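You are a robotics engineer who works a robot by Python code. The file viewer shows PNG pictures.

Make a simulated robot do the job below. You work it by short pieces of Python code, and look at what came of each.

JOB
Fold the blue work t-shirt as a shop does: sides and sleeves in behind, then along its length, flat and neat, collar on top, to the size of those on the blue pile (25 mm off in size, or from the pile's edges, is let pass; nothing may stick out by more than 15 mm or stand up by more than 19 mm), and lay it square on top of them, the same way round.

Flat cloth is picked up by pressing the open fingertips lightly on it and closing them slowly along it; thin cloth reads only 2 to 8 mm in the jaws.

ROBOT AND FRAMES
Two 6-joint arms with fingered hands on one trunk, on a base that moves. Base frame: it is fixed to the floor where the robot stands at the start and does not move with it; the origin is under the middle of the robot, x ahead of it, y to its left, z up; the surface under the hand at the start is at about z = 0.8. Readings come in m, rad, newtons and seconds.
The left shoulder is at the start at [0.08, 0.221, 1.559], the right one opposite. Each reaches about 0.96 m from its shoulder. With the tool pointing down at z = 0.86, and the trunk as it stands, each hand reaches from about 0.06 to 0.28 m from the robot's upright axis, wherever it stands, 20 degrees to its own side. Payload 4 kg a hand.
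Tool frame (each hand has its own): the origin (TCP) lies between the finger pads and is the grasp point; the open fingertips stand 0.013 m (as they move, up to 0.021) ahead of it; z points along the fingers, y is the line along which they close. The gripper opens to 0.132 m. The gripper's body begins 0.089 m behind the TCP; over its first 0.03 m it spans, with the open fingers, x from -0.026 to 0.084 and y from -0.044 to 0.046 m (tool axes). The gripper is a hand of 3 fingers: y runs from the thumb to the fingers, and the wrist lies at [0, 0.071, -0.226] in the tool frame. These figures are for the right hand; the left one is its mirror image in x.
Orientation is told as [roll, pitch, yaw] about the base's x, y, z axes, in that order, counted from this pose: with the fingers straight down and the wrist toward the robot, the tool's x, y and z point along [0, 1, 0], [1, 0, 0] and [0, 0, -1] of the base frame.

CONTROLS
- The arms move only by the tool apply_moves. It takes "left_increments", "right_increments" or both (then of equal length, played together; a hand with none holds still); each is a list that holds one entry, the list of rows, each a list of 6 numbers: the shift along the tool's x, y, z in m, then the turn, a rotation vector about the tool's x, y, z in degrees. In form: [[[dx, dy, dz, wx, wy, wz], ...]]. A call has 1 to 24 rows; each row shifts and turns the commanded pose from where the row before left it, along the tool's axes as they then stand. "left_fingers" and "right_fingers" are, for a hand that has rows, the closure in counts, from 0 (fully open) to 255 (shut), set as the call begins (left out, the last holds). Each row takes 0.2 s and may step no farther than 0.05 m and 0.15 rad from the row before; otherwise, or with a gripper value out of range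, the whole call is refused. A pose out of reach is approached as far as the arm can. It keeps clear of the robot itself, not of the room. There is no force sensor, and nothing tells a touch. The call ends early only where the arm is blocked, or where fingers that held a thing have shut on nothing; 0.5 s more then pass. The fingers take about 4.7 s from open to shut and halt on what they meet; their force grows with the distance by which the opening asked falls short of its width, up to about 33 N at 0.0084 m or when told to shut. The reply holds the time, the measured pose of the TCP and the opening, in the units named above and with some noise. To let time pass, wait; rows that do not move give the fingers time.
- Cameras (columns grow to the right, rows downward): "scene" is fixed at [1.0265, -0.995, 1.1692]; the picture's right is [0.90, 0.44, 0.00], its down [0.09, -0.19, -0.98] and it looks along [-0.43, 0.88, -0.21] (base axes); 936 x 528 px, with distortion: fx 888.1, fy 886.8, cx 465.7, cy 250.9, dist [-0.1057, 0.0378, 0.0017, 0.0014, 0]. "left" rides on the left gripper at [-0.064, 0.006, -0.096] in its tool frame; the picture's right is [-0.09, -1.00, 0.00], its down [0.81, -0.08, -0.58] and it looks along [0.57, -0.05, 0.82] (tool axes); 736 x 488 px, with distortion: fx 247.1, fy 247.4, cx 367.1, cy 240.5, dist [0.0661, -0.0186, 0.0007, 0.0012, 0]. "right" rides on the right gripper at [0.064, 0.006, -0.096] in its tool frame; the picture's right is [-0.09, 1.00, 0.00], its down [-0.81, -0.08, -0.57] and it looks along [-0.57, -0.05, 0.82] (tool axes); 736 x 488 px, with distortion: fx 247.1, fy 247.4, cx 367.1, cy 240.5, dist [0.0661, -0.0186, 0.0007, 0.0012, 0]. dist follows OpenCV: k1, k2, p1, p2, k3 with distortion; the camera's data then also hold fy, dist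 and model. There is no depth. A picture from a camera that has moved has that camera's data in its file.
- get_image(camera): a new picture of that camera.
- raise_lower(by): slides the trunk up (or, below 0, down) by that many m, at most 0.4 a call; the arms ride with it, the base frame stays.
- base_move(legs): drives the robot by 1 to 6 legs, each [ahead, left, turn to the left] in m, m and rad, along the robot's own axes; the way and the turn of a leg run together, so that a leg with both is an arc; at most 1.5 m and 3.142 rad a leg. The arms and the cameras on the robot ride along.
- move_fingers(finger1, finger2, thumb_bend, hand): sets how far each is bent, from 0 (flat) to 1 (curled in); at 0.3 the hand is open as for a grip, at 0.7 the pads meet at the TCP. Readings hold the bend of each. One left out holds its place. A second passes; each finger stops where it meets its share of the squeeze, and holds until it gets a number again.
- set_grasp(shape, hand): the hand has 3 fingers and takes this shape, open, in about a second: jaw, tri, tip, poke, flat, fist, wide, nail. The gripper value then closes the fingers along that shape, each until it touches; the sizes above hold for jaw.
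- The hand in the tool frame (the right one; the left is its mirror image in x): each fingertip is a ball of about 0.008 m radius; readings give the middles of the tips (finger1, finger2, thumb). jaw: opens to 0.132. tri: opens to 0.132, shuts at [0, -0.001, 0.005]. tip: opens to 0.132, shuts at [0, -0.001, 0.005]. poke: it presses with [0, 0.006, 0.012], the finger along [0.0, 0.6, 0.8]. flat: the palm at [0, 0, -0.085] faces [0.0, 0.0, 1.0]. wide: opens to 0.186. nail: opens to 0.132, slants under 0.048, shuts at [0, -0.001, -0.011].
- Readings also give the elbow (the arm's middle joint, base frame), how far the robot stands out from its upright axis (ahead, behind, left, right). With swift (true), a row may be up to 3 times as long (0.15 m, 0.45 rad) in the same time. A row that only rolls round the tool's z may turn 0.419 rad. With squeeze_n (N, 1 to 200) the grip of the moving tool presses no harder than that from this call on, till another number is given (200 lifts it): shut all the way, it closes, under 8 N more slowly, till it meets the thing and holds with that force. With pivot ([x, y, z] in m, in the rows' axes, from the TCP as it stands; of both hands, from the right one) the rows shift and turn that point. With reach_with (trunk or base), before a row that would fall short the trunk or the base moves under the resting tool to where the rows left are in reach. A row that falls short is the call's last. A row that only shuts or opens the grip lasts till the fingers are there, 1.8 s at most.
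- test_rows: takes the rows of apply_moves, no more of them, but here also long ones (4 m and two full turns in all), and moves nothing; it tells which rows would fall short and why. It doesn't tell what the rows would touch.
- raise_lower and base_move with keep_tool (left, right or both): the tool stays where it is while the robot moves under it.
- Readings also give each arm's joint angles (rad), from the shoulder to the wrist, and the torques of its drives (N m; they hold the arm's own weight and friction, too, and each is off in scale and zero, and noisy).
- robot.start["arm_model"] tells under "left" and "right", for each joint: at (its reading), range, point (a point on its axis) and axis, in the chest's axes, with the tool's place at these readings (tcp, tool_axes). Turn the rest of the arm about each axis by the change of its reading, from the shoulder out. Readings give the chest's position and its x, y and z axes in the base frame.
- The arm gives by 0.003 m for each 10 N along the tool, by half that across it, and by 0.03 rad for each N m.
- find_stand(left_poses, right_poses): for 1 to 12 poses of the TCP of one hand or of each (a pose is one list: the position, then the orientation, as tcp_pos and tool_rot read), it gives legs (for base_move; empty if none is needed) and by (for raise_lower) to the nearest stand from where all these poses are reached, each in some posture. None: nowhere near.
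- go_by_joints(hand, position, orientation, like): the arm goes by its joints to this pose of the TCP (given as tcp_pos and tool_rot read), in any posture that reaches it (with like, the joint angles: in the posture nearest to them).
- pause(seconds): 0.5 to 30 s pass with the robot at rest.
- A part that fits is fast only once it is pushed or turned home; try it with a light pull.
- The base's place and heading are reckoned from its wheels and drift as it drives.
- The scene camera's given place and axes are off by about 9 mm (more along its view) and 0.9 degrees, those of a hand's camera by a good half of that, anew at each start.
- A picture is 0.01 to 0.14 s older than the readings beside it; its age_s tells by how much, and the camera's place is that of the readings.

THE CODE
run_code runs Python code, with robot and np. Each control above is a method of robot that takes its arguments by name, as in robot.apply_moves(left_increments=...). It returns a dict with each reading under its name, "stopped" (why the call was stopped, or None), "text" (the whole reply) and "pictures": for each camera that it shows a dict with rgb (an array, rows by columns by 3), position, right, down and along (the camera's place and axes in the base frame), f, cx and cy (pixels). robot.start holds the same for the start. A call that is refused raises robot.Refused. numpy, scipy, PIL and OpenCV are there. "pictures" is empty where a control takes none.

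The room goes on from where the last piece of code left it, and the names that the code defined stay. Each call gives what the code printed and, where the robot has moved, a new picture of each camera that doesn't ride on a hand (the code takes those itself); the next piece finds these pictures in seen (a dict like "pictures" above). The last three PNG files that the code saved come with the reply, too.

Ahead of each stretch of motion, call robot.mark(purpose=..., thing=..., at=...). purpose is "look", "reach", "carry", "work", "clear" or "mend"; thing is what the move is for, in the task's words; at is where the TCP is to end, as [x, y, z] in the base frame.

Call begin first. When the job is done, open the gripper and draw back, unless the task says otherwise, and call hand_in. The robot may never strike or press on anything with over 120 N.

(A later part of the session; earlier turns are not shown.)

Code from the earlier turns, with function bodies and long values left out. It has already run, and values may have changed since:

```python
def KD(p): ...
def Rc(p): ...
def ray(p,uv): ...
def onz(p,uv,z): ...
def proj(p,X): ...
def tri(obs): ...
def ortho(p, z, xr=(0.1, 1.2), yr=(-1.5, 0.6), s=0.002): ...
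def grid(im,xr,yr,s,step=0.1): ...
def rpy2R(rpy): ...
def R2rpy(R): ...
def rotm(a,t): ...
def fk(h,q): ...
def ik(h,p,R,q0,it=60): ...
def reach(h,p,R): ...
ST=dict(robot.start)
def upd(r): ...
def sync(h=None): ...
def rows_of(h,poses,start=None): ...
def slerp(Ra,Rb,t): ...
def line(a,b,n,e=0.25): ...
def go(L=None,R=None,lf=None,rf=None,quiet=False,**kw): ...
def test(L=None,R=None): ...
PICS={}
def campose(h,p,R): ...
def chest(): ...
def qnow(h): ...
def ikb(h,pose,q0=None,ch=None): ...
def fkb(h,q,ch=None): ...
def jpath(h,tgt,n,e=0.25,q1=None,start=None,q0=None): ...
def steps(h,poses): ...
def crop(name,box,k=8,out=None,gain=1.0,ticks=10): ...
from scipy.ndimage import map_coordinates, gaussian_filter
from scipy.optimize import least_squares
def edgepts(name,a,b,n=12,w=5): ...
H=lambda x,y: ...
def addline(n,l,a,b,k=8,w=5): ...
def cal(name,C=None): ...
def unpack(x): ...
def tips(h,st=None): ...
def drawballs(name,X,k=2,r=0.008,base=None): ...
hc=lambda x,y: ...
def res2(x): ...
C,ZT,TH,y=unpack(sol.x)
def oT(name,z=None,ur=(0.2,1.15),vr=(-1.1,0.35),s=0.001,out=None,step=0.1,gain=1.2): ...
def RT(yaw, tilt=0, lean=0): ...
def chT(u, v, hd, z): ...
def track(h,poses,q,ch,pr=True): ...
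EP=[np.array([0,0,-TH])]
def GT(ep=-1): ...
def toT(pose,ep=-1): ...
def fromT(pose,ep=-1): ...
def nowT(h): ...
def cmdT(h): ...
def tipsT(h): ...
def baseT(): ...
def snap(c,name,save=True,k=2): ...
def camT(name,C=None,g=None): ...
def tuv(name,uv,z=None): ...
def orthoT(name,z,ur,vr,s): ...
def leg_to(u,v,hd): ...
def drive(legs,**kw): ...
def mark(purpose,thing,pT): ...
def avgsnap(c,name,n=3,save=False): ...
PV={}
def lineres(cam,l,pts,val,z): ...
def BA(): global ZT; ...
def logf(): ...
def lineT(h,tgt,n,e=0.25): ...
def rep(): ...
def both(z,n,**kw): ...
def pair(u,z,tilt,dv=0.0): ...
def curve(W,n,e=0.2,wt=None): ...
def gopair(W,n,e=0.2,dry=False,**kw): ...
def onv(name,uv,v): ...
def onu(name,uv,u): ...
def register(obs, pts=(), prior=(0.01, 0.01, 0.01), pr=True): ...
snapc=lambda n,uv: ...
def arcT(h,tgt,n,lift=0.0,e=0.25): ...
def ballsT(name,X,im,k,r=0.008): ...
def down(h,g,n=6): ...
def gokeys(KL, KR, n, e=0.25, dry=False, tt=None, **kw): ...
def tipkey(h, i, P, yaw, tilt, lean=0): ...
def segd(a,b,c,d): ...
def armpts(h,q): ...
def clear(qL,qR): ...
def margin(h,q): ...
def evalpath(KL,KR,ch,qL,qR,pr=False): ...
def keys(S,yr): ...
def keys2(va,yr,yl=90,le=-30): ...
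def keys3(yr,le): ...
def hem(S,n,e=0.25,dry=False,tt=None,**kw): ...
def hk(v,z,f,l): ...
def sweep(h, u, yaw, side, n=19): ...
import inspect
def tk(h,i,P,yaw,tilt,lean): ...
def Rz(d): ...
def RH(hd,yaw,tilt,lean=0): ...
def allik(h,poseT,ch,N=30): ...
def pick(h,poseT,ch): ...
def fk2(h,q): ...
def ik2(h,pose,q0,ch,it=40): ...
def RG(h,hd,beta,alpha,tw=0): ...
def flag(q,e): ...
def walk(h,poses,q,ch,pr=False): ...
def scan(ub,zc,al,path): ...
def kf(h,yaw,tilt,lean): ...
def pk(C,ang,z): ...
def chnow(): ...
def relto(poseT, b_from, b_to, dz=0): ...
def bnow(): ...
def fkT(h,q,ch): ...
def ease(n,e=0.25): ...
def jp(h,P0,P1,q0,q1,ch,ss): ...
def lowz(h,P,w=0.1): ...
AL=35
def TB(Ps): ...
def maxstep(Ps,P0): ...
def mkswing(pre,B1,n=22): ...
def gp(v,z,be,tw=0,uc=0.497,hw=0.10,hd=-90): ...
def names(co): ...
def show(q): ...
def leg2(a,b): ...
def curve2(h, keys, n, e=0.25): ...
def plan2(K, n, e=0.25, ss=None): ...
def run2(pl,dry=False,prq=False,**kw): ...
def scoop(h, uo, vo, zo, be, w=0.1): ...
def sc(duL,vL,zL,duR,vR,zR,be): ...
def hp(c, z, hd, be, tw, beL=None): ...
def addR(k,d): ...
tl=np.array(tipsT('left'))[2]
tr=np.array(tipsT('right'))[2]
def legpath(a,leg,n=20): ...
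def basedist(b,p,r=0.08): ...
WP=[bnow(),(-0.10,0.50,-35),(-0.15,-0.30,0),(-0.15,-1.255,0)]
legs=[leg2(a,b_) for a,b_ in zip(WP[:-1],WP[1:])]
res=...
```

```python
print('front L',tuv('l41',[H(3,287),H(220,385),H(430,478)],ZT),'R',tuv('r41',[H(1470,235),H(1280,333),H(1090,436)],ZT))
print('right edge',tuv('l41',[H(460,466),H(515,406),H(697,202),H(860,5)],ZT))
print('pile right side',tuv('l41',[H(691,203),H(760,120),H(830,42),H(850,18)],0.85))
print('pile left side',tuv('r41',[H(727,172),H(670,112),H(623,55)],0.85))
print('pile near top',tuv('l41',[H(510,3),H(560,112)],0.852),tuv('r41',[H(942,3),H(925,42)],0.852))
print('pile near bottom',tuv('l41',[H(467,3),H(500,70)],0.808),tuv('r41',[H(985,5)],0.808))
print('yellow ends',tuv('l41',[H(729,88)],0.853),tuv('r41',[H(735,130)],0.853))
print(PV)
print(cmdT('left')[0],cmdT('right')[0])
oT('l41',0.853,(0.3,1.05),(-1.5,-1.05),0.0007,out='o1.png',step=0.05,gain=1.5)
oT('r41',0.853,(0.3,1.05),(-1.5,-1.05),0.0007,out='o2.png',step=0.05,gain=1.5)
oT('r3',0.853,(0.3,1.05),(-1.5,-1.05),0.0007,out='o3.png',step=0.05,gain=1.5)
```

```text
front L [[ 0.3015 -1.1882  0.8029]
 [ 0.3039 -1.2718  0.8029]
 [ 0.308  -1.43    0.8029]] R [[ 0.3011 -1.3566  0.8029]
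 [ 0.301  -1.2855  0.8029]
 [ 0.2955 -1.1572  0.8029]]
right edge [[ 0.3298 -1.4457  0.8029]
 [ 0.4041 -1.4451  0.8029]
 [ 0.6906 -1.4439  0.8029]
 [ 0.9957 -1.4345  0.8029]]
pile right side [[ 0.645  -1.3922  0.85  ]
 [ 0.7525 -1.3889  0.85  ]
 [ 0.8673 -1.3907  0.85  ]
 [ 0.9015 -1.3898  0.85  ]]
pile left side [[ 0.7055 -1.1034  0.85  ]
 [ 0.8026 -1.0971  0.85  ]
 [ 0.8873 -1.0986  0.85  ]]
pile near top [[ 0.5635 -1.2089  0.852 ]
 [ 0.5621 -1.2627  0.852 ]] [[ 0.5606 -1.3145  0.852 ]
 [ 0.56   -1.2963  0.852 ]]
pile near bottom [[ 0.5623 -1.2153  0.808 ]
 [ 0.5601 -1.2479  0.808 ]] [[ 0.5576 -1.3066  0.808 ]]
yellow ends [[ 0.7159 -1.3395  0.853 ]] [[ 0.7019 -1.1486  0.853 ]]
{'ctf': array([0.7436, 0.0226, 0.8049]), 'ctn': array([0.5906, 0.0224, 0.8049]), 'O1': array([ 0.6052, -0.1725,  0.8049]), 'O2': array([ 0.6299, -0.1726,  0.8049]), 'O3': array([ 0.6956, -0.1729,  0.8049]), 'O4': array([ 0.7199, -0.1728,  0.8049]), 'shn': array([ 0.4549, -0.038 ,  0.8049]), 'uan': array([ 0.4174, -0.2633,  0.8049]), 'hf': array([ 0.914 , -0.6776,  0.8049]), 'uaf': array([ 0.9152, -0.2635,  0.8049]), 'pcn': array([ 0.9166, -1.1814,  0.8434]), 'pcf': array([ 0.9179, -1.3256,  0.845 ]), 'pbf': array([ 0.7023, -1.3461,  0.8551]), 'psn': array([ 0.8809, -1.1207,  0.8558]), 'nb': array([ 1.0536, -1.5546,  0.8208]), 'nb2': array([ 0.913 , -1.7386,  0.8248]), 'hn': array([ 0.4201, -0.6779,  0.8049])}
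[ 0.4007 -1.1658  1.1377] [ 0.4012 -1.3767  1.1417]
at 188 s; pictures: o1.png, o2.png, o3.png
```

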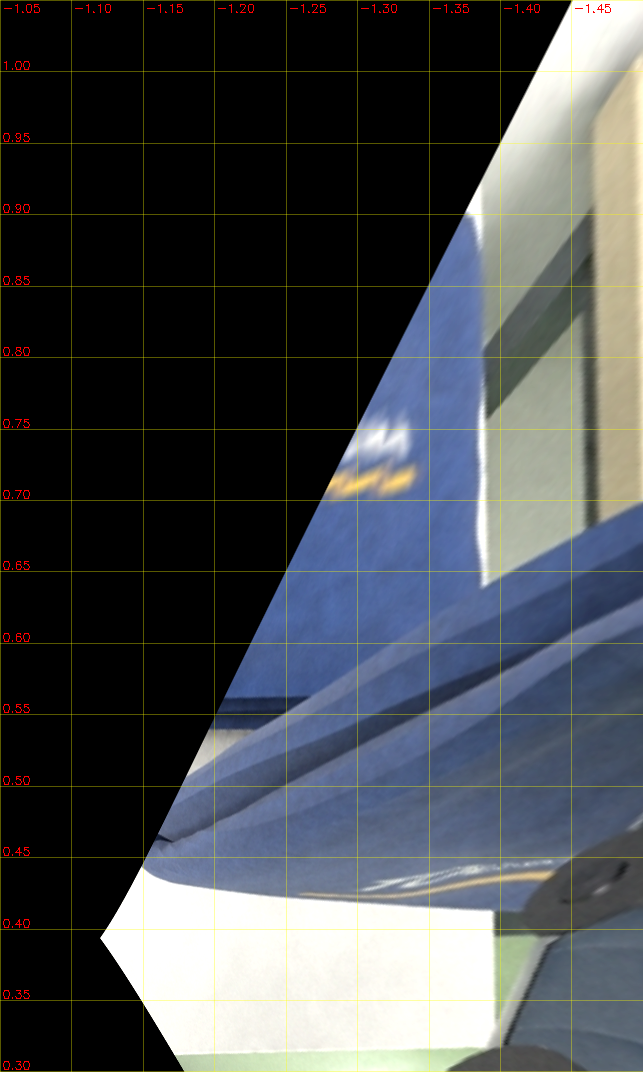

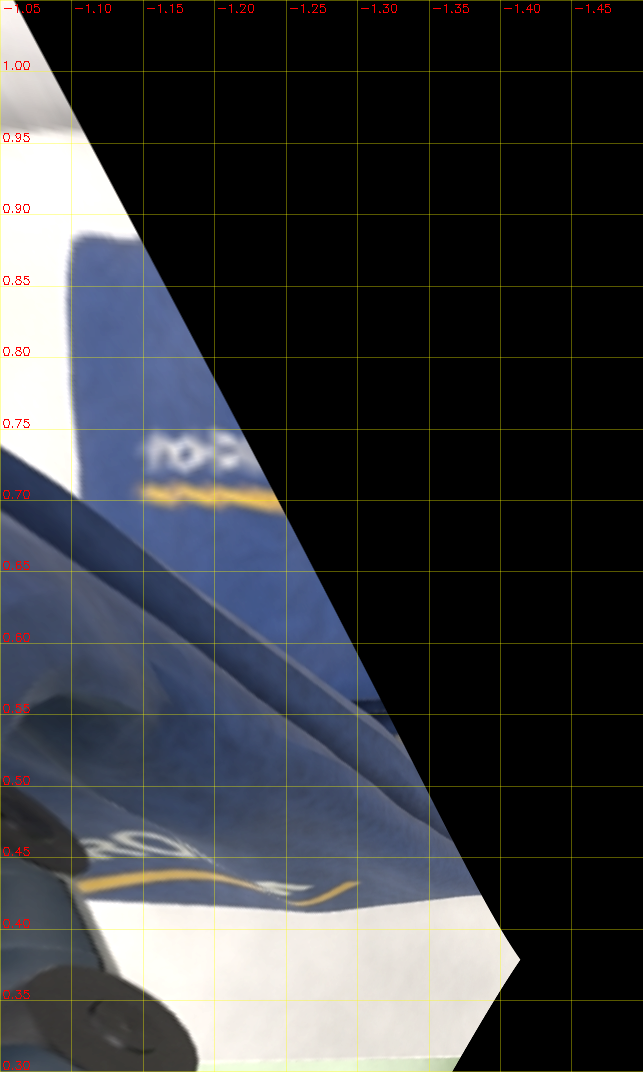

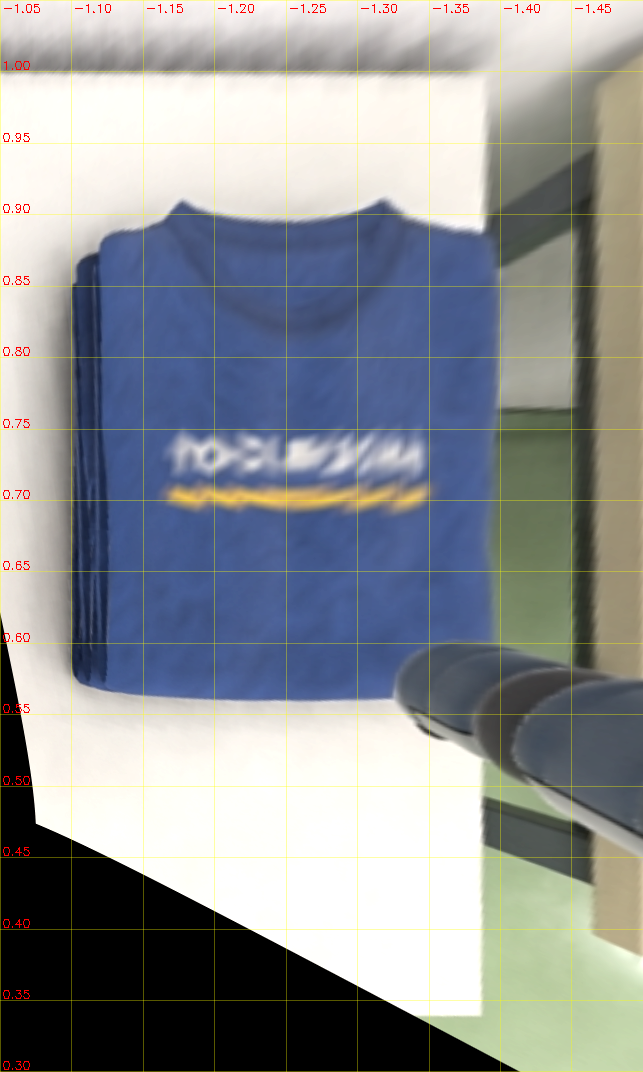

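```python
def edgefit(name,a,b,n=20,r=4):
    # sub-pixel edge points near the curved image of a straight table edge between pixels a and b
    im=np.asarray(PICS[name]['rgb']).astype(float); g=gaussian_filter(im,(0.7,0.7,0))
    Xa,Xb=tuv(name,[a,b],ZT); out=[]
    c=camT(name)
    X=np.array([Xa+(Xb-Xa)*t for t in np.linspace(0,1,n)]); U=np.array([projT(name,x) for x in X])
    T=np.gradient(U,axis=0); T/=np.linalg.norm(T,axis=1)[:,None]; N=np.c_[-T[:,1],T[:,0]]
    s=np.linspace(-r,r,8*r+1)
    for u,nn in zip(U,N):
        P=u+s[:,None]*nn; V=np.stack([map_coordinates(g[...,k],[P[:,1],P[:,0]],order=1,mode='nearest') for k in range(3)],1)
        d=np.linalg.norm(np.gradient(V,axis=0),axis=1); k=np.argmax(d); w=np.maximum(d-0.6*d[k],0)*(np.abs(s-s[k])<1.6)
        out.append(u+nn*(w@s)/w.sum())
    return np.array(out)
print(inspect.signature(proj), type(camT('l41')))
def projT(name,X): return np.array(proj(camT(name),np.array([X]))).reshape(-1)[:2]
print(projT('l41',tuv('l41',[(100,200)],ZT)[0]))
def regfit(obs,apply=True):
    P=[(k,tuv(n,[tuple(p) for p in edgefit(n,a,b)],ZT),n) for n,k,a,b in obs]
    b=np.array(bnow()[:2])
    def tf(x,X): return (X[:,:2]-b)@Rz(np.degrees(x[2]))[:2,:2].T+b+x[:2]
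    def rs(x):
        o=[]
        for k,X,n in P:
            Y=tf(x,X); o.append({'front':Y[:,0]-0.301,'right':Y[:,1]+1.446,'far':0.3*(Y[:,0]-1.052)}[k])
        return o
    s=least_squares(lambda x:np.concatenate(rs(x)),np.zeros(3),loss='soft_l1',f_scale=0.002)
    for (k,X,n),r in zip(P,rs(s.x)): print(n,k,(r[::4]*1000).round(1))
    print('shift',s.x[:2].round(4),'turn',np.degrees(s.x[2]).round(2)); return s.x
x=regfit([('l41','front',H(10,290),H(420,474)),('r41','front',H(1460,240),H(1100,431)),('l41','right',H(462,464),H(512,409)),('l41','right',H(700,199),H(755,130)),('r41','far',H(582,10),H(620,400))])
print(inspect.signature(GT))
```

```text
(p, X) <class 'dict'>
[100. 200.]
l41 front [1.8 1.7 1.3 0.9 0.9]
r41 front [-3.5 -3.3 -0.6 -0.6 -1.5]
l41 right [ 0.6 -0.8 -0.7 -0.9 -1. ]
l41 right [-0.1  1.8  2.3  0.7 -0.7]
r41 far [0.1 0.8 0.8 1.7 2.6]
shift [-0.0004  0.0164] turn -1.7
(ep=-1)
at 188 s; pictures: none, as the robot has not moved
```

```python
def applyreg(x):
    b=np.array(bnow()[:2]); b0_=bnow(); Rd=Rz(np.degrees(x[2]))[:2,:2]
    EP[-1][:2]=Rd@(EP[-1][:2]-b)+b+x[:2]; EP[-1][2]+=x[2]; print('base',np.round(b0_,4),'->',np.round(bnow(),4))
applyreg(x)
x=regfit([('l41','front',H(10,290),H(420,474)),('r41','front',H(1460,240),H(1100,431)),('l41','right',H(462,464),H(512,409)),('l41','right',H(700,199),H(755,130)),('r41','far',H(582,10),H(620,400))])
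for z in (0.85,0.857):
    print(z,'pile right side',tuv('l41',[H(691,203),H(760,120),H(830,42),H(850,18)],z)[:,:2].round(4).tolist())
    print('pile left side',tuv('r41',[H(727,172),H(670,112),H(623,55)],z)[:,:2].round(4).tolist())
    print('yellow ends',tuv('l41',[H(729,88)],z),tuv('r41',[H(735,130)],z))
print('pile near top',tuv('l41',[H(510,3),H(560,112)],0.852),tuv('r41',[H(942,3),H(925,42)],0.852))
print('pile near bottom',tuv('l41',[H(467,3),H(500,70)],0.808),tuv('r41',[H(985,5)],0.808))
print(cmdT('left')[0],cmdT('right')[0],ST['stands out'])
# the like leg at the left end, seen at the grip: its front face
print('left-end leg',onv('l37',H(640,473),0.222),onv('l37',H(630,456),0.222),onv('l37',H(620,416),0.222), onv('l39',H(20,520),0.222),onv('l39',H(20,508),0.222))
print('fold of hanging packet',onv('l41',H(215,20),-1.16),onv('l41',H(285,5),-1.16))
```

```text
base [-0.2056 -1.2803  0.2153] -> [-0.206  -1.2639 -1.4887]
l41 front [1.8 1.7 1.3 0.9 0.9]
r41 front [-3.5 -3.3 -0.6 -0.6 -1.5]
l41 right [ 0.6 -0.8 -0.7 -0.9 -1. ]
l41 right [-0.1  1.8  2.3  0.7 -0.7]
r41 far [0.1 0.8 0.8 1.7 2.6]
shift [0. 0.] turn 0.0
0.85 pile right side [[0.6409, -1.4011], [0.7485, -1.4009], [0.8631, -1.4062], [0.8974, -1.4063]]
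pile left side [[0.71, -1.1142], [0.8072, -1.1107], [0.8918, -1.1148]]
yellow ends [[ 0.7164 -1.353   0.85  ]] [[ 0.7081 -1.1564  0.85  ]]
0.857 pile right side [[0.6355, -1.394], [0.7408, -1.3939], [0.853, -1.399], [0.8866, -1.3991]]
pile left side [[0.7028, -1.1217], [0.7981, -1.1183], [0.8809, -1.1223]]
yellow ends [[ 0.7094 -1.347   0.857 ]] [[ 0.701  -1.1631  0.857 ]]
pile near top [[ 0.565  -1.2154  0.852 ]
 [ 0.5619 -1.2691  0.852 ]] [[ 0.5589 -1.3208  0.852 ]
 [ 0.5588 -1.3026  0.852 ]]
pile near bottom [[ 0.5635 -1.2218  0.808 ]
 [ 0.5604 -1.2543  0.808 ]] [[ 0.5561 -1.3129  0.808 ]]
[ 0.4034 -1.1675  1.1377] [ 0.3977 -1.3783  1.1417] [0.63, 0.29, 0.32, 0.31]
left-end leg [0.3346 0.222  0.7339] [0.3702 0.222  0.7297] [0.4368 0.222  0.7313] [0.3072 0.222  0.3315] [0.3434 0.222  0.372 ]
fold of hanging packet [ 0.4461 -1.16    0.8408] [ 0.4647 -1.16    0.8721]
at 188 s; pictures: none, as the robot has not moved
```

```python
def hq(c,z,hd,be,tw,dR=0.0,al=None):
    # both grips; c is the middle between them
    e=Rz(hd)@np.array([0,1,0]); f=Rz(hd)@np.array([1,0,0]); p=np.array([c[0],c[1],z]); al=AL if al is None else al
    return {'left':(p+0.1055*e,RG('left',hd,be,al,tw)),'right':(p-0.1055*e+dR*f,RG('right',hd,be,al,tw))}
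b=bnow(); cc=np.array(b[:2])+Rz(b[2])[:2,:2]@np.array([0.575,0.003])
# check the later poses first
chP=chT(0.05,-1.262,0,ST['chest position'][2]); q=qnow('right')
for (uu,zz,be,tw) in [(0.625,1.095,52,15),(0.686,1.05,44,15),(0.739,1.003,35,15),(0.782,0.955,25,15),(0.81,0.918,15,15),(0.83,0.897,8,15),(0.83,0.897,0,17),(0.87,0.895,20,12),(0.91,0.895,33,6)]:
    q,e=ik2('right',hq((uu,-1.259),zz,0,be,tw)['right'],q,chP); print(uu,zz,be,flag(q,e))
pl=plan2([hq(cc,1.095,b[2],52,15)],6,0.35)
mark('carry','blue work t-shirt: onto the blue pile',(0.83,-1.259,0.897))
if run2(pl,prq=True):
    drive([leg2(bnow(),(0.048,-1.262,0))])
    print(bnow(),ST['stopped']); rep()
    avgsnap('left','l42',4,True); avgsnap('right','r42',4,True)
```

```text
0.625 1.095 52  0.07  0.07  2.31  0.87 -1.01  2.78  
0.686 1.05 44  0.06  0.20  2.06  0.85 -1.02  2.79  
0.739 1.003 35  0.05  0.34  1.78  0.83 -1.02  2.80  
0.782 0.955 25  0.04  0.48  1.46  0.81 -1.03  2.81  
0.81 0.918 15  0.04  0.64  1.14  0.80 -1.03  2.82  
0.83 0.897 8  0.04  0.79  0.83  0.81 -1.00  2.79  
0.83 0.897 0  0.04  0.97  0.51  0.82 -1.03  2.76  
0.87 0.895 20  0.03  0.79  0.77  0.97 -0.79  2.57  
0.91 0.895 33  0.03  0.79  0.67  1.36 -0.57  2.15  
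steps [(0.012, 0.013), (0.013, 0.012)]
[ 0.401 -1.168  1.134]  0.10  0.19  2.27  0.89 -1.04  2.79   | [ 0.395 -1.379  1.138]  0.06  0.19  2.28  0.83 -1.03  2.83  
[ 0.395 -1.168  1.126]  0.10  0.16  2.28  0.89 -1.04  2.78   | [ 0.389 -1.379  1.129]  0.06  0.17  2.29  0.84 -1.02  2.82  
[ 0.388 -1.169  1.116]  0.10  0.13  2.29  0.89 -1.03  2.78   | [ 0.382 -1.38   1.118]  0.06  0.14  2.30  0.85 -1.02  2.81  
[ 0.38  -1.17   1.107]  0.10  0.10  2.30  0.89 -1.03  2.77   | [ 0.375 -1.38   1.108]  0.07  0.10  2.31  0.86 -1.02  2.79  
[ 0.374 -1.17   1.098]  0.10  0.08  2.31  0.90 -1.03  2.76   | [ 0.369 -1.381  1.099]  0.07  0.08  2.31  0.87 -1.01  2.78  
[ 0.372 -1.17   1.095]  0.10  0.07  2.31  0.90 -1.02  2.76   | [ 0.366 -1.381  1.095]  0.07  0.07  2.31  0.87 -1.01  2.78  
every row is in reach
left fingertips at the last pose, as now bent (base frame): [[0.661, -0.996, 1.08], [0.653, -1.018, 1.086], [0.668, -1.009, 1.1]]
right fingertips at the last pose, as now bent (base frame): [[0.72, -1.215, 1.083], [0.702, -1.201, 1.087], [0.721, -1.201, 1.101]]
t 190.0 stopped None
t 192.5 stopped None
baseT [ 0.0464 -1.2634 -0.005 ]
(np.float64(0.04636380717074662), np.float64(-1.2634427368610315), np.float64(-0.28552407476279534)) None
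left cmd [ 0.6204 -1.1531  1.0941] now [ 0.6204 -1.1531  1.0941] w 0.0 tipz [1.0793 1.0855 1.0997] bend [0.68, 0.69, 0.7] tq [1.48, 8.12, -1.35, 6.17, 1.06, 1.13, 0.11]
right cmd [ 0.6212 -1.3638  1.0945] now [ 0.6212 -1.3638  1.0945] w 0.0 tipz [1.082  1.0859 1.1008] bend [0.69, 0.69, 0.69] tq [0.09, 15.76, -0.71, 9.71, 0.42, 1.19, -0.05]
at 193 s; pictures: scene, l42.png, r42.png
```

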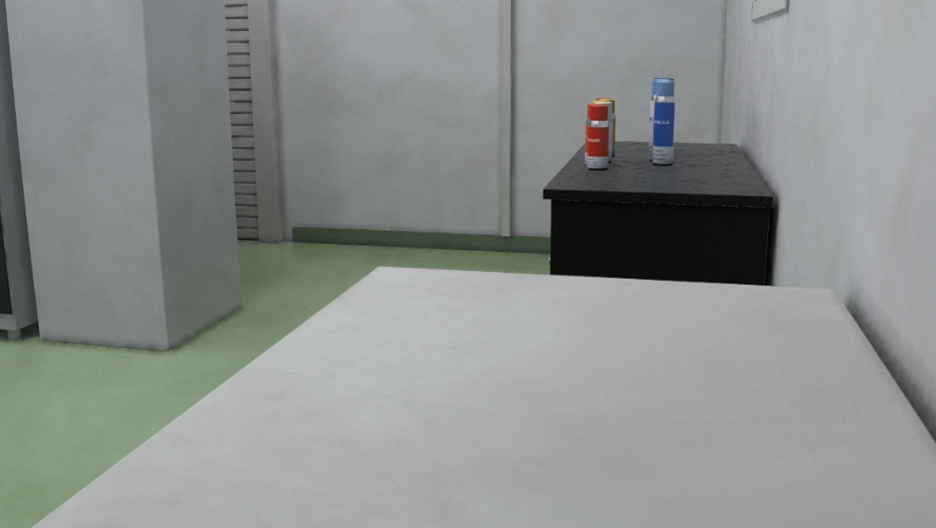

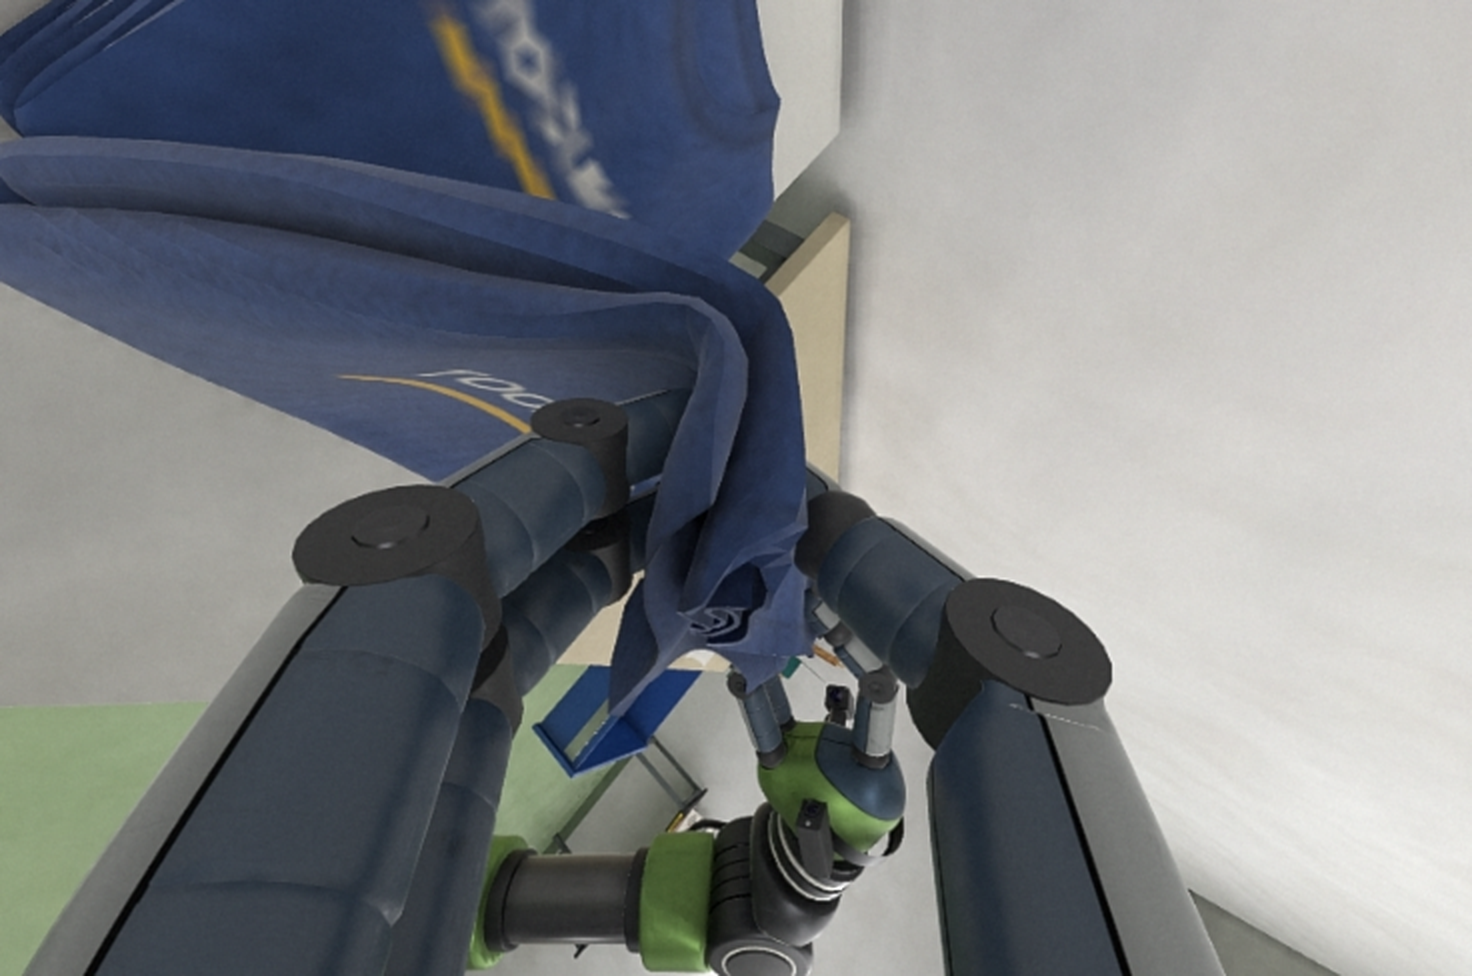

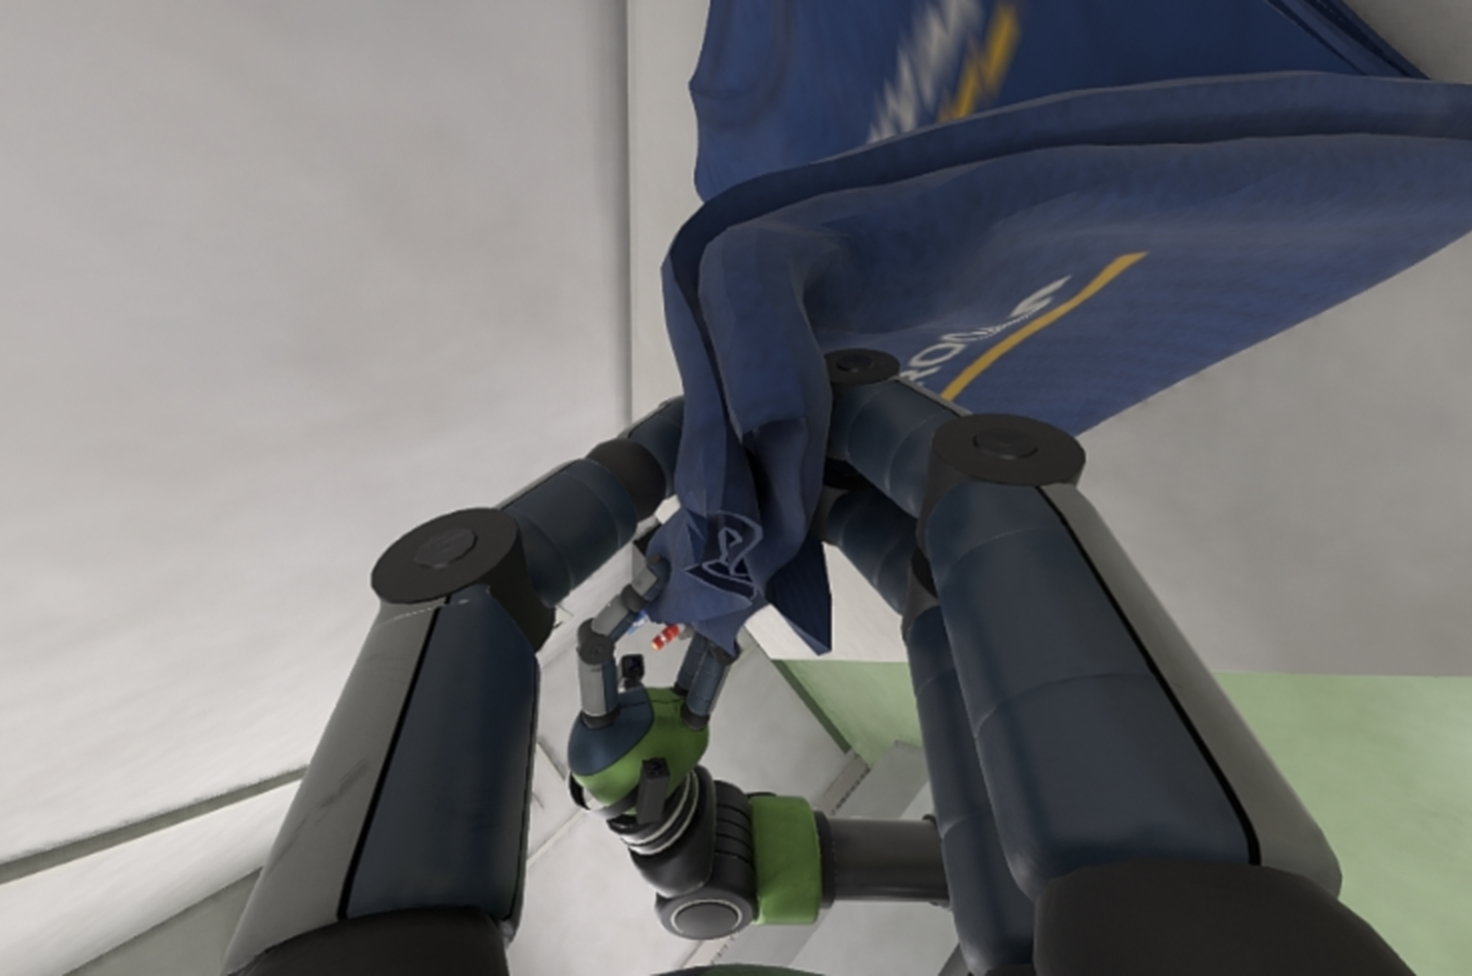

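```python
obs=[('l42','front',H(5,706),H(200,702)),('r42','front',H(1195,674),H(1465,676)),('r42','front',H(780,660),H(910,665)),('l42','right',H(780,197),H(835,138)),('r42','far',H(628,10),H(632,400)),('l42','far',H(841,10),H(840,120))]
x=regfit(obs); applyreg(x)
print('collar tips',tuv('l42',[H(780,99)],0.846),tuv('r42',[H(690,85)],0.846))
print('shoulders',tuv('l42',[H(774,205)],0.855),tuv('r42',[H(695,190)],0.855))
print('pile near corners',tuv('l42',[H(14,108)],0.85),tuv('l42',[H(160,3),H(70,62)],0.852),tuv('r42',[H(1275,3),H(1360,72)],0.852))
print(cmdT('left')[0],cmdT('right')[0])
print('my line ends',onv('l42',H(338,377),-1.168),onv('r42',H(1147,255),-1.35))
print('packet side low L',onv('l42',H(5,150),-1.12),onv('l42',H(5,200),-1.12),'R',onv('r42',H(1470,88),-1.395),onv('r42',H(1470,140),-1.395))
crop('l42',(0,0,420,260),3,out='c1.png',gain=1.8)
crop('r42',(320,0,736,260),3,out='c2.png',gain=1.8)
```

```text
l42 front [1.4 1.5 1.6 1.2 1.8]
r42 front [-6.3 -3.8 -2.9 -3.1 -3.1]
r42 front [ 0.5  0.7 15.9  0.8 -2.4]
l42 right [ 0.9  0.2  0.2  0.  -0.5]
r42 far [-1.1 -0.5  0.2  0.3  0.5]
l42 far [1.1 1.3 1.4 1.1 1.1]
shift [-0.0019  0.0069] turn -0.02
base [ 0.0464 -1.2634 -0.2855] -> [ 0.0445 -1.2566 -0.3049]
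collar tips [[ 0.9189 -1.3198  0.846 ]] [[ 0.9098 -1.179   0.846 ]]
shoulders [[ 0.8894 -1.3876  0.855 ]] [[ 0.8811 -1.1123  0.855 ]]
pile near corners [[ 0.573  -1.1163  0.85  ]] [[ 0.6268 -1.1169  0.852 ]
 [ 0.5945 -1.1155  0.852 ]] [[ 0.6233 -1.3804  0.852 ]
 [ 0.5877 -1.3803  0.852 ]]
[ 0.6185 -1.1464  1.0941] [ 0.6193 -1.3571  1.0945]
my line ends [ 0.5733 -1.168   0.9609] [ 0.5867 -1.35    0.9384]
packet side low L [ 0.5621 -1.12    0.8574] [ 0.555 -1.12   0.887] R [ 0.5645 -1.395   0.8654] [ 0.5566 -1.395   0.8955]
at 193 s; pictures: c1.png, c2.png
```

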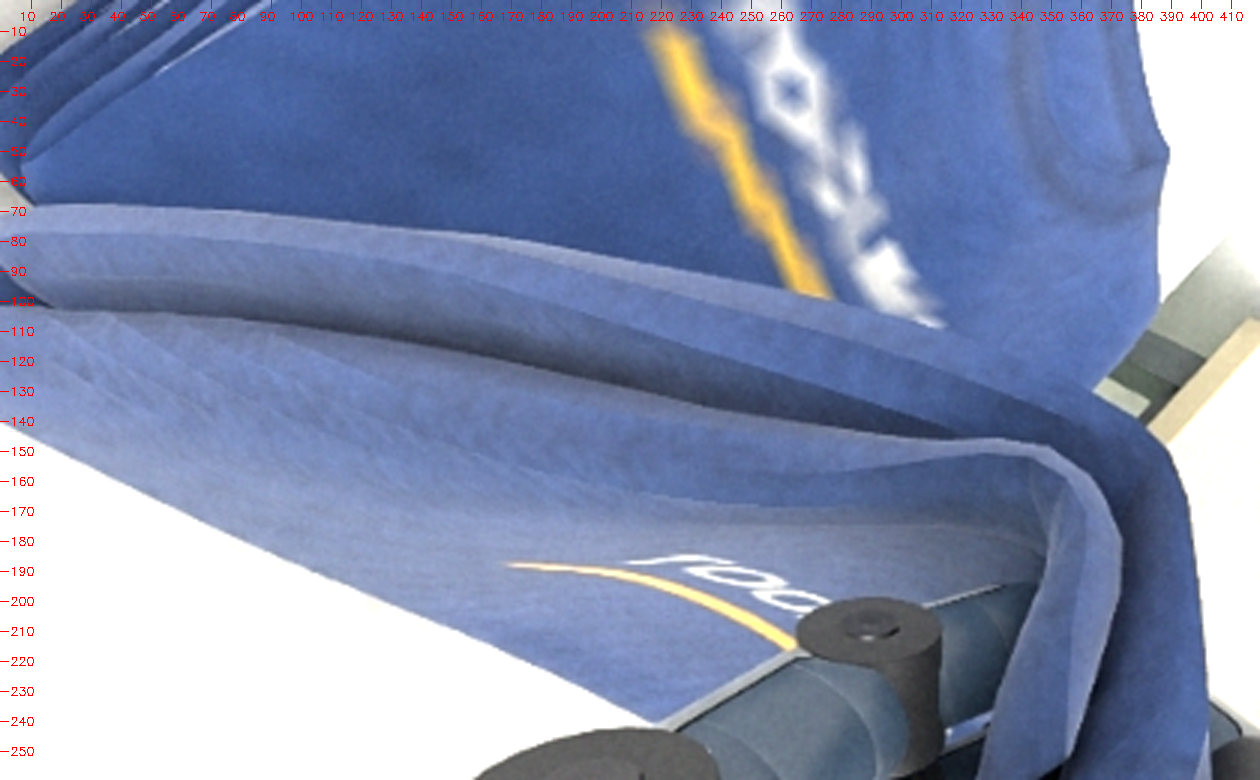

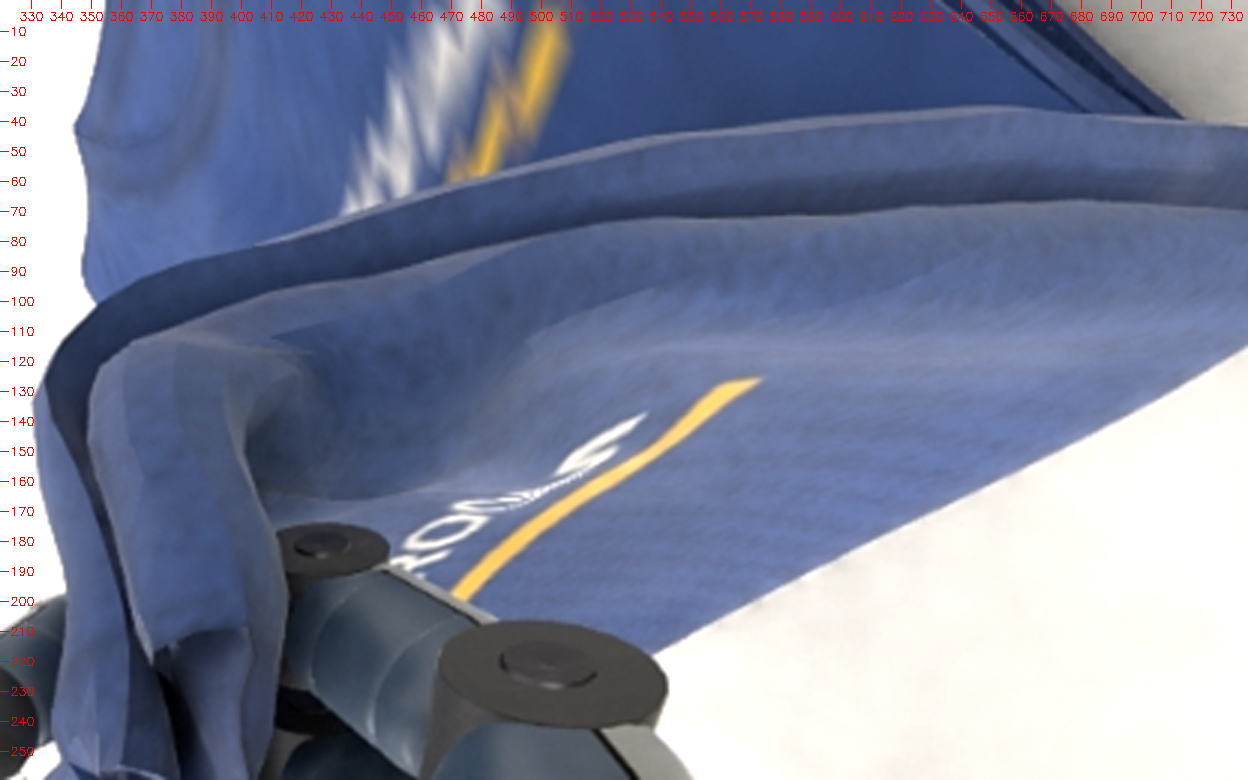

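```python
VC=-1.250
K=[hq((uu,VC),zz,0,be,15,dR=0.001) for uu,zz,be in [(0.684,1.05,44),(0.737,1.003,35),(0.778,0.956,24),(0.803,0.922,13),(0.818,0.904,6)]]
pl=plan2(K,20,0.22)
mark('carry','blue work t-shirt: lay it on the blue pile',(0.83,VC,0.897))
if run2(pl,prq=True): pass
print(ST['stopped']); rep()
avgsnap('left','l43',4,True); avgsnap('right','r43',4,True)
```

```text
steps [(0.018, 0.068), (0.018, 0.068)]
[ 0.622 -1.146  1.092]  0.11  0.07  2.30  0.90 -1.03  2.76   | [ 0.623 -1.357  1.092]  0.06  0.08  2.29  0.87 -1.01  2.77  
[ 0.63  -1.146  1.087]  0.11  0.09  2.28  0.90 -1.03  2.77   | [ 0.63  -1.357  1.088]  0.06  0.09  2.27  0.87 -1.01  2.78  
[ 0.64  -1.146  1.081]  0.11  0.11  2.23  0.89 -1.03  2.77   | [ 0.641 -1.356  1.081]  0.05  0.12  2.22  0.86 -1.01  2.78  
[ 0.655 -1.145  1.071]  0.10  0.14  2.17  0.89 -1.03  2.77   | [ 0.655 -1.356  1.072]  0.05  0.15  2.17  0.85 -1.01  2.79  
[ 0.669 -1.145  1.061]  0.10  0.17  2.11  0.88 -1.03  2.77   | [ 0.67  -1.356  1.061]  0.05  0.18  2.10  0.85 -1.01  2.79  
[ 0.684 -1.145  1.05 ]  0.10  0.21  2.05  0.88 -1.03  2.77   | [ 0.685 -1.356  1.05 ]  0.04  0.21  2.04  0.84 -1.01  2.79  
[ 0.698 -1.144  1.039]  0.09  0.24  1.98  0.87 -1.04  2.78   | [ 0.699 -1.356  1.039]  0.04  0.25  1.97  0.83 -1.01  2.80  
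[ 0.711 -1.144  1.027]  0.09  0.28  1.91  0.86 -1.04  2.78   | [ 0.712 -1.356  1.027]  0.04  0.28  1.90  0.83 -1.01  2.80  
[ 0.724 -1.144  1.015]  0.08  0.31  1.84  0.86 -1.04  2.78   | [ 0.725 -1.356  1.015]  0.04  0.32  1.83  0.83 -1.01  2.80  
[ 0.737 -1.144  1.003]  0.08  0.34  1.77  0.85 -1.04  2.78   | [ 0.738 -1.356  1.003]  0.04  0.35  1.76  0.82 -1.01  2.80  
[ 0.748 -1.144  0.991]  0.08  0.38  1.69  0.84 -1.04  2.79   | [ 0.749 -1.356  0.991]  0.03  0.39  1.68  0.82 -1.02  2.81  
[ 0.76  -1.144  0.978]  0.08  0.42  1.61  0.83 -1.05  2.80   | [ 0.761 -1.356  0.978]  0.03  0.43  1.60  0.81 -1.03  2.82  
[ 0.77  -1.144  0.966]  0.07  0.46  1.52  0.83 -1.05  2.81   | [ 0.771 -1.356  0.966]  0.03  0.47  1.51  0.80 -1.03  2.83  
[ 0.78  -1.144  0.954]  0.07  0.50  1.43  0.82 -1.06  2.81   | [ 0.781 -1.356  0.954]  0.03  0.51  1.42  0.80 -1.03  2.83  
[ 0.789 -1.144  0.941]  0.07  0.56  1.33  0.81 -1.07  2.83   | [ 0.79  -1.356  0.941]  0.03  0.56  1.32  0.79 -1.04  2.85  
[ 0.797 -1.144  0.929]  0.07  0.61  1.22  0.80 -1.08  2.84   | [ 0.798 -1.356  0.929]  0.03  0.62  1.20  0.78 -1.05  2.86  
[ 0.805 -1.144  0.919]  0.07  0.67  1.10  0.79 -1.08  2.84   | [ 0.806 -1.356  0.919]  0.03  0.68  1.08  0.78 -1.05  2.86  
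[ 0.812 -1.144  0.911]  0.06  0.72  0.99  0.79 -1.07  2.84   | [ 0.813 -1.356  0.911]  0.03  0.73  0.97  0.78 -1.05  2.85  
[ 0.816 -1.144  0.906]  0.06  0.76  0.91  0.79 -1.07  2.83   | [ 0.817 -1.356  0.906]  0.03  0.78  0.89  0.78 -1.04  2.85  
[ 0.818 -1.144  0.904]  0.06  0.79  0.86  0.79 -1.06  2.83   | [ 0.819 -1.356  0.904]  0.03  0.80  0.84  0.78 -1.04  2.84  
every row is in reach
left fingertips at the last pose, as now bent (base frame): [[1.074, -0.856, 0.891], [1.074, -0.876, 0.905], [1.094, -0.864, 0.902]]
right fingertips at the last pose, as now bent (base frame): [[1.141, -1.073, 0.892], [1.13, -1.056, 0.905], [1.153, -1.055, 0.902]]
t 197.1 stopped None
None
left cmd [ 0.818  -1.1445  0.904 ] now [ 0.8177 -1.1444  0.905 ] w 0.0 tipz [0.8913 0.9052 0.9022] bend [0.68, 0.69, 0.7] tq [0.87, 17.84, -1.35, 7.0, 0.88, 0.64, 0.22]
right cmd [ 0.819  -1.3555  0.904 ] now [ 0.8187 -1.3555  0.9047] w 0.0 tipz [0.8905 0.9043 0.9024] bend [0.69, 0.69, 0.69] tq [0.22, 34.86, -1.18, 11.42, 0.72, 0.46, -0.16]
at 201 s; pictures: scene, l43.png, r43.png
```

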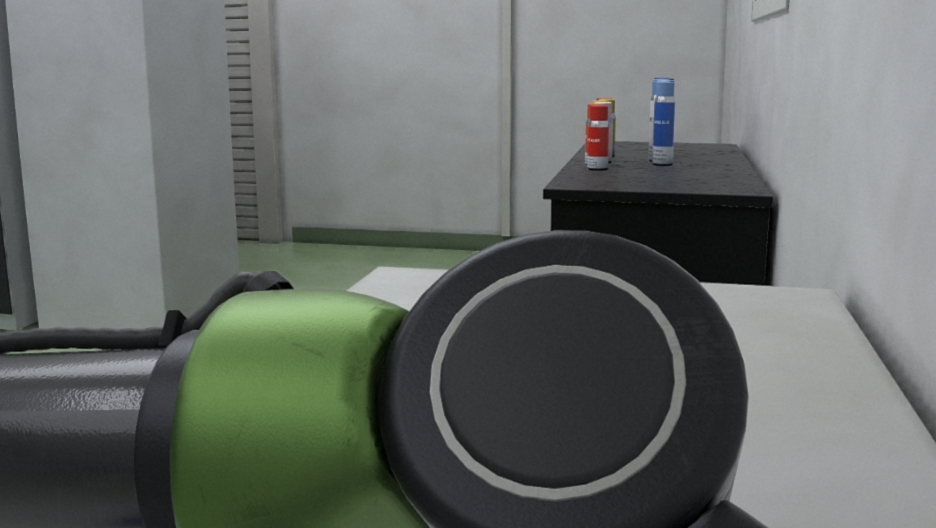

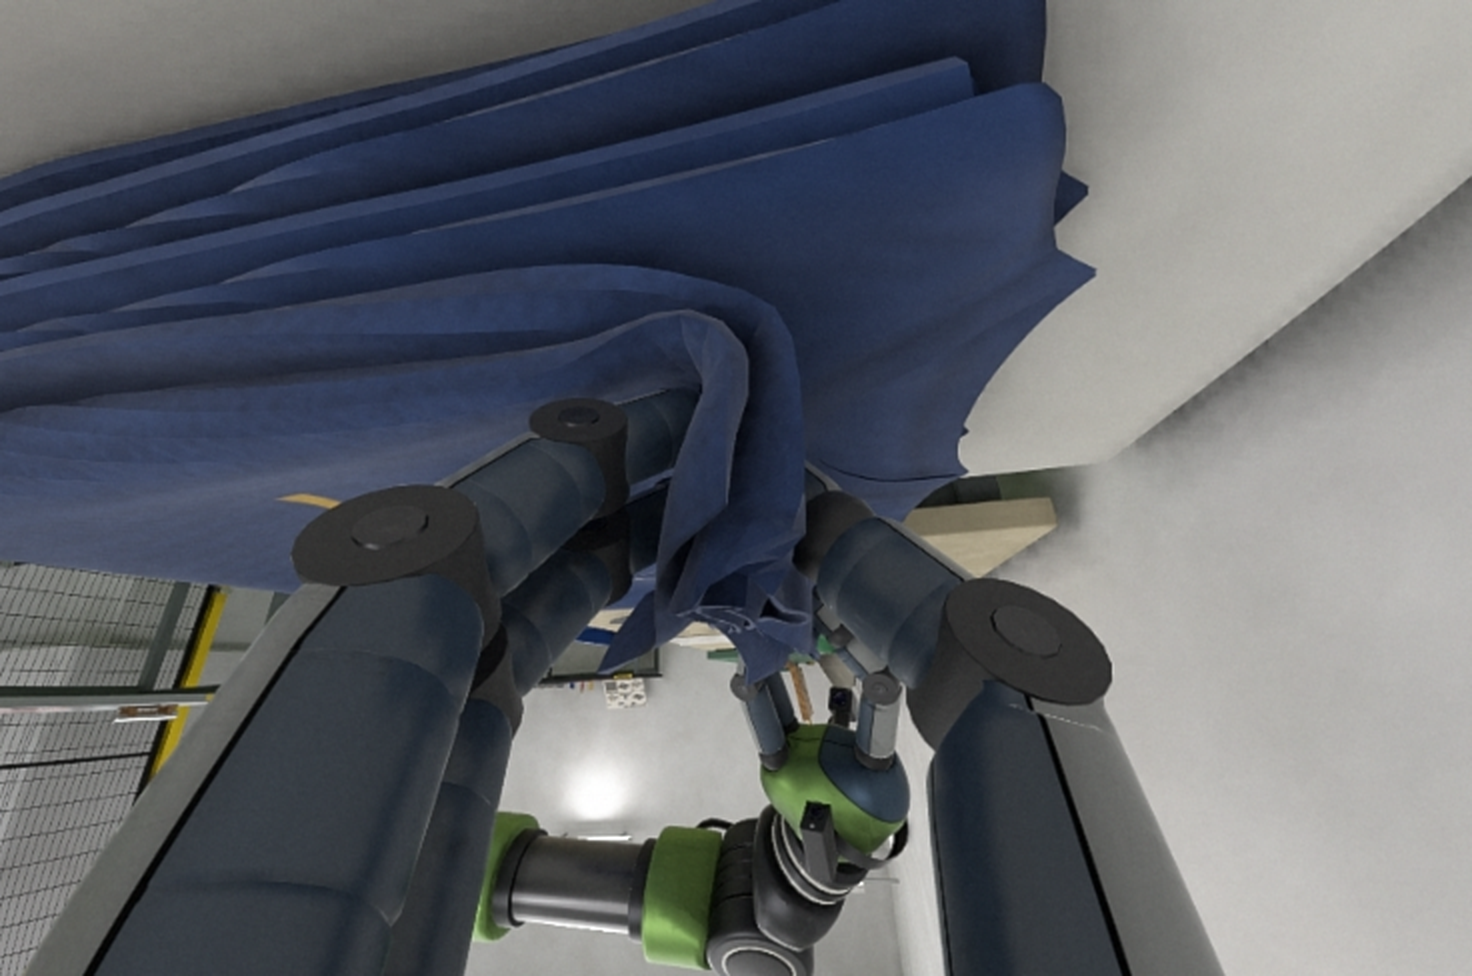

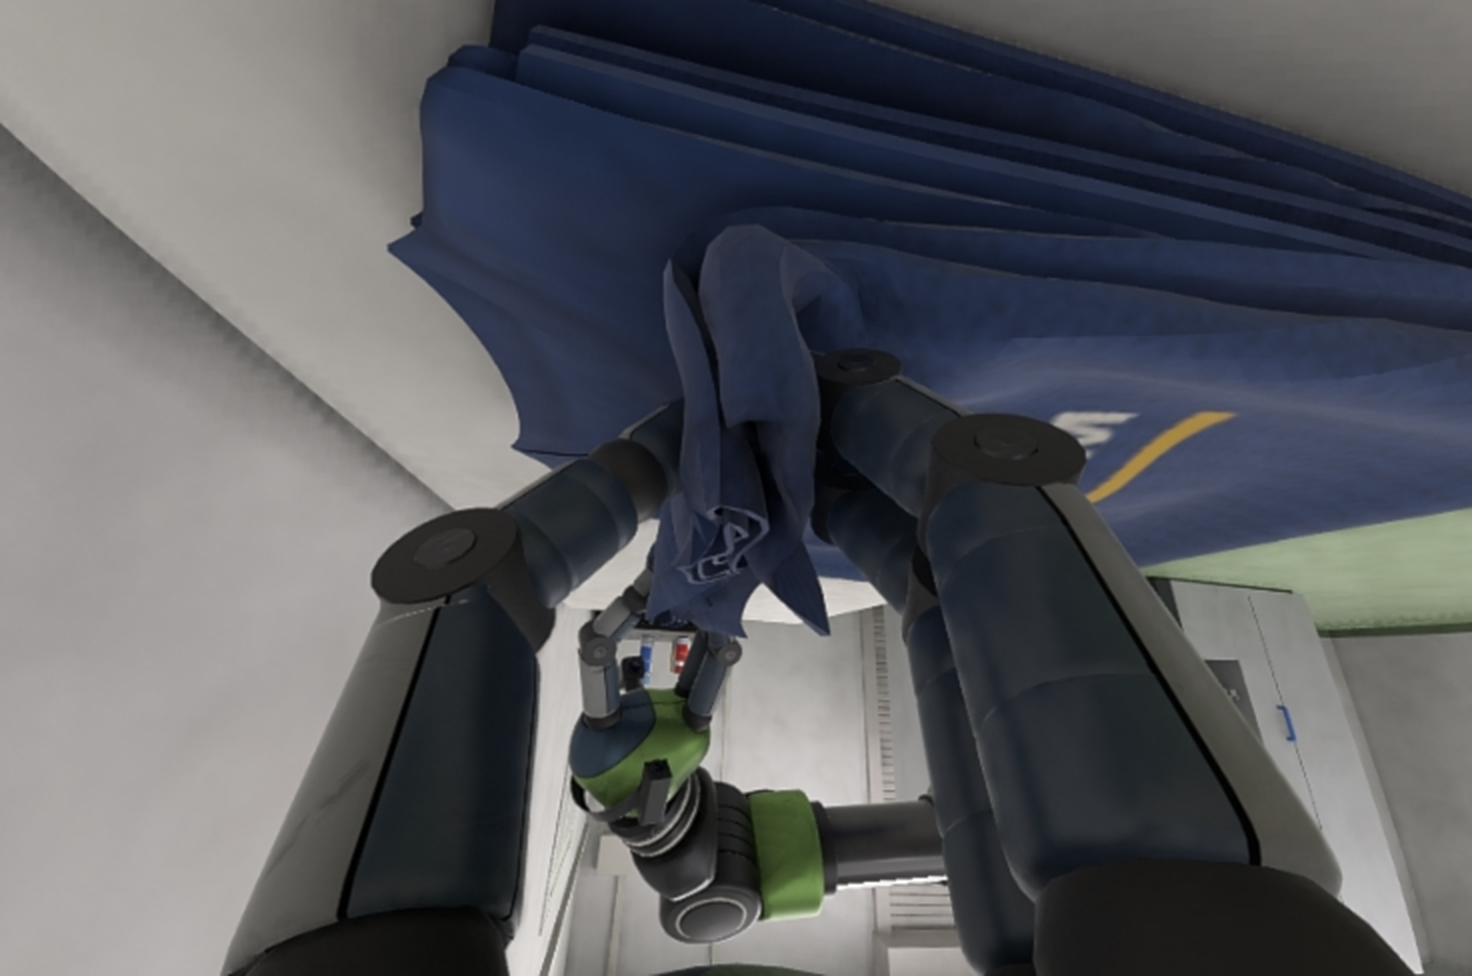

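```python
print('pile tip L',tri([(camT('l43'),H(1096,271)),(camT('r43'),H(511,446))]))
print('pile tip R',tri([(camT('r43'),H(387,246)),(camT('l43'),H(969,472))]))
print('pile tip L b',tri([(camT('l43'),H(1096,271)),(camT('r42'),H(690,85))]))
print('pile tip R b',tri([(camT('r43'),H(387,246)),(camT('l42'),H(780,99))]))
for z in (0.85,0.856): print('pile shoulders',z,tuv('l43',[H(1050,86),H(700,178)],z),tuv('r43',[H(440,80),H(800,165)],z))
for vv in (0.085,0.091): print('my line ends',onv('l43',H(277,497),VC+vv),onv('r43',H(1237,415),VC-vv))
print('my collar tips',tri([(camT('l43'),H(599,673)),(camT('r43'),H(746,637))]),tri([(camT('r43'),H(828,634)),(camT('l43'),H(750,680))]))
print('side edges',onv('l43',H(600,265),VC+0.135),onv('l43',H(100,340),VC+0.135),onv('r43',H(770,207),VC-0.135),onv('r43',H(1400,268),VC-0.135))
# the print's place on the flat shirt at the start
print(PV['ctf'],PV['O1'])
oT('r4',0.805,(0.5,0.85),(-0.3,0.06),0.0004,out='o1.png',step=0.02,gain=1.5)
```

```text
pile tip L (array([ 0.9184, -1.1768,  0.8425]), [0.0012729975961980403, 0.001272997596197889])
pile tip R (array([ 0.9195, -1.3221,  0.843 ]), [0.0015943288748405243, 0.0015943288748402984])
pile tip L b (array([ 0.9165, -1.1748,  0.843 ]), [0.0023955287303213707, 0.0023955287303211825])
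pile tip R b (array([ 0.9197, -1.3217,  0.843 ]), [0.001712384453322352, 0.0017123844533219457])
pile shoulders 0.85 [[ 0.8848 -1.1178  0.85  ]
 [ 0.8221 -1.1191  0.85  ]] [[ 0.8826 -1.3798  0.85  ]
 [ 0.8111 -1.3796  0.85  ]]
pile shoulders 0.856 [[ 0.8817 -1.1135  0.856 ]
 [ 0.823  -1.1147  0.856 ]] [[ 0.8798 -1.3842  0.856 ]
 [ 0.8125 -1.384   0.856 ]]
my line ends [ 0.681  -1.165   0.8832] [ 0.6484 -1.335   0.864 ]
my line ends [ 0.6891 -1.159   0.8864] [ 0.6577 -1.341   0.8684]
my collar tips (array([ 0.7772, -1.1787,  0.9379]), [0.0008714231831719192, 0.0008714231831723198]) (array([ 0.7902, -1.3378,  0.9431]), [0.000926207221219602, 0.0009262072212196768])
side edges [ 0.8037 -1.115   0.8717] [ 0.6927 -1.115   0.8671] [ 0.8185 -1.385   0.8697] [ 0.6642 -1.385   0.8524]
[0.7436 0.0226 0.8049] [ 0.6052 -0.1725  0.8049]
at 201 s; pictures: o1.png
```

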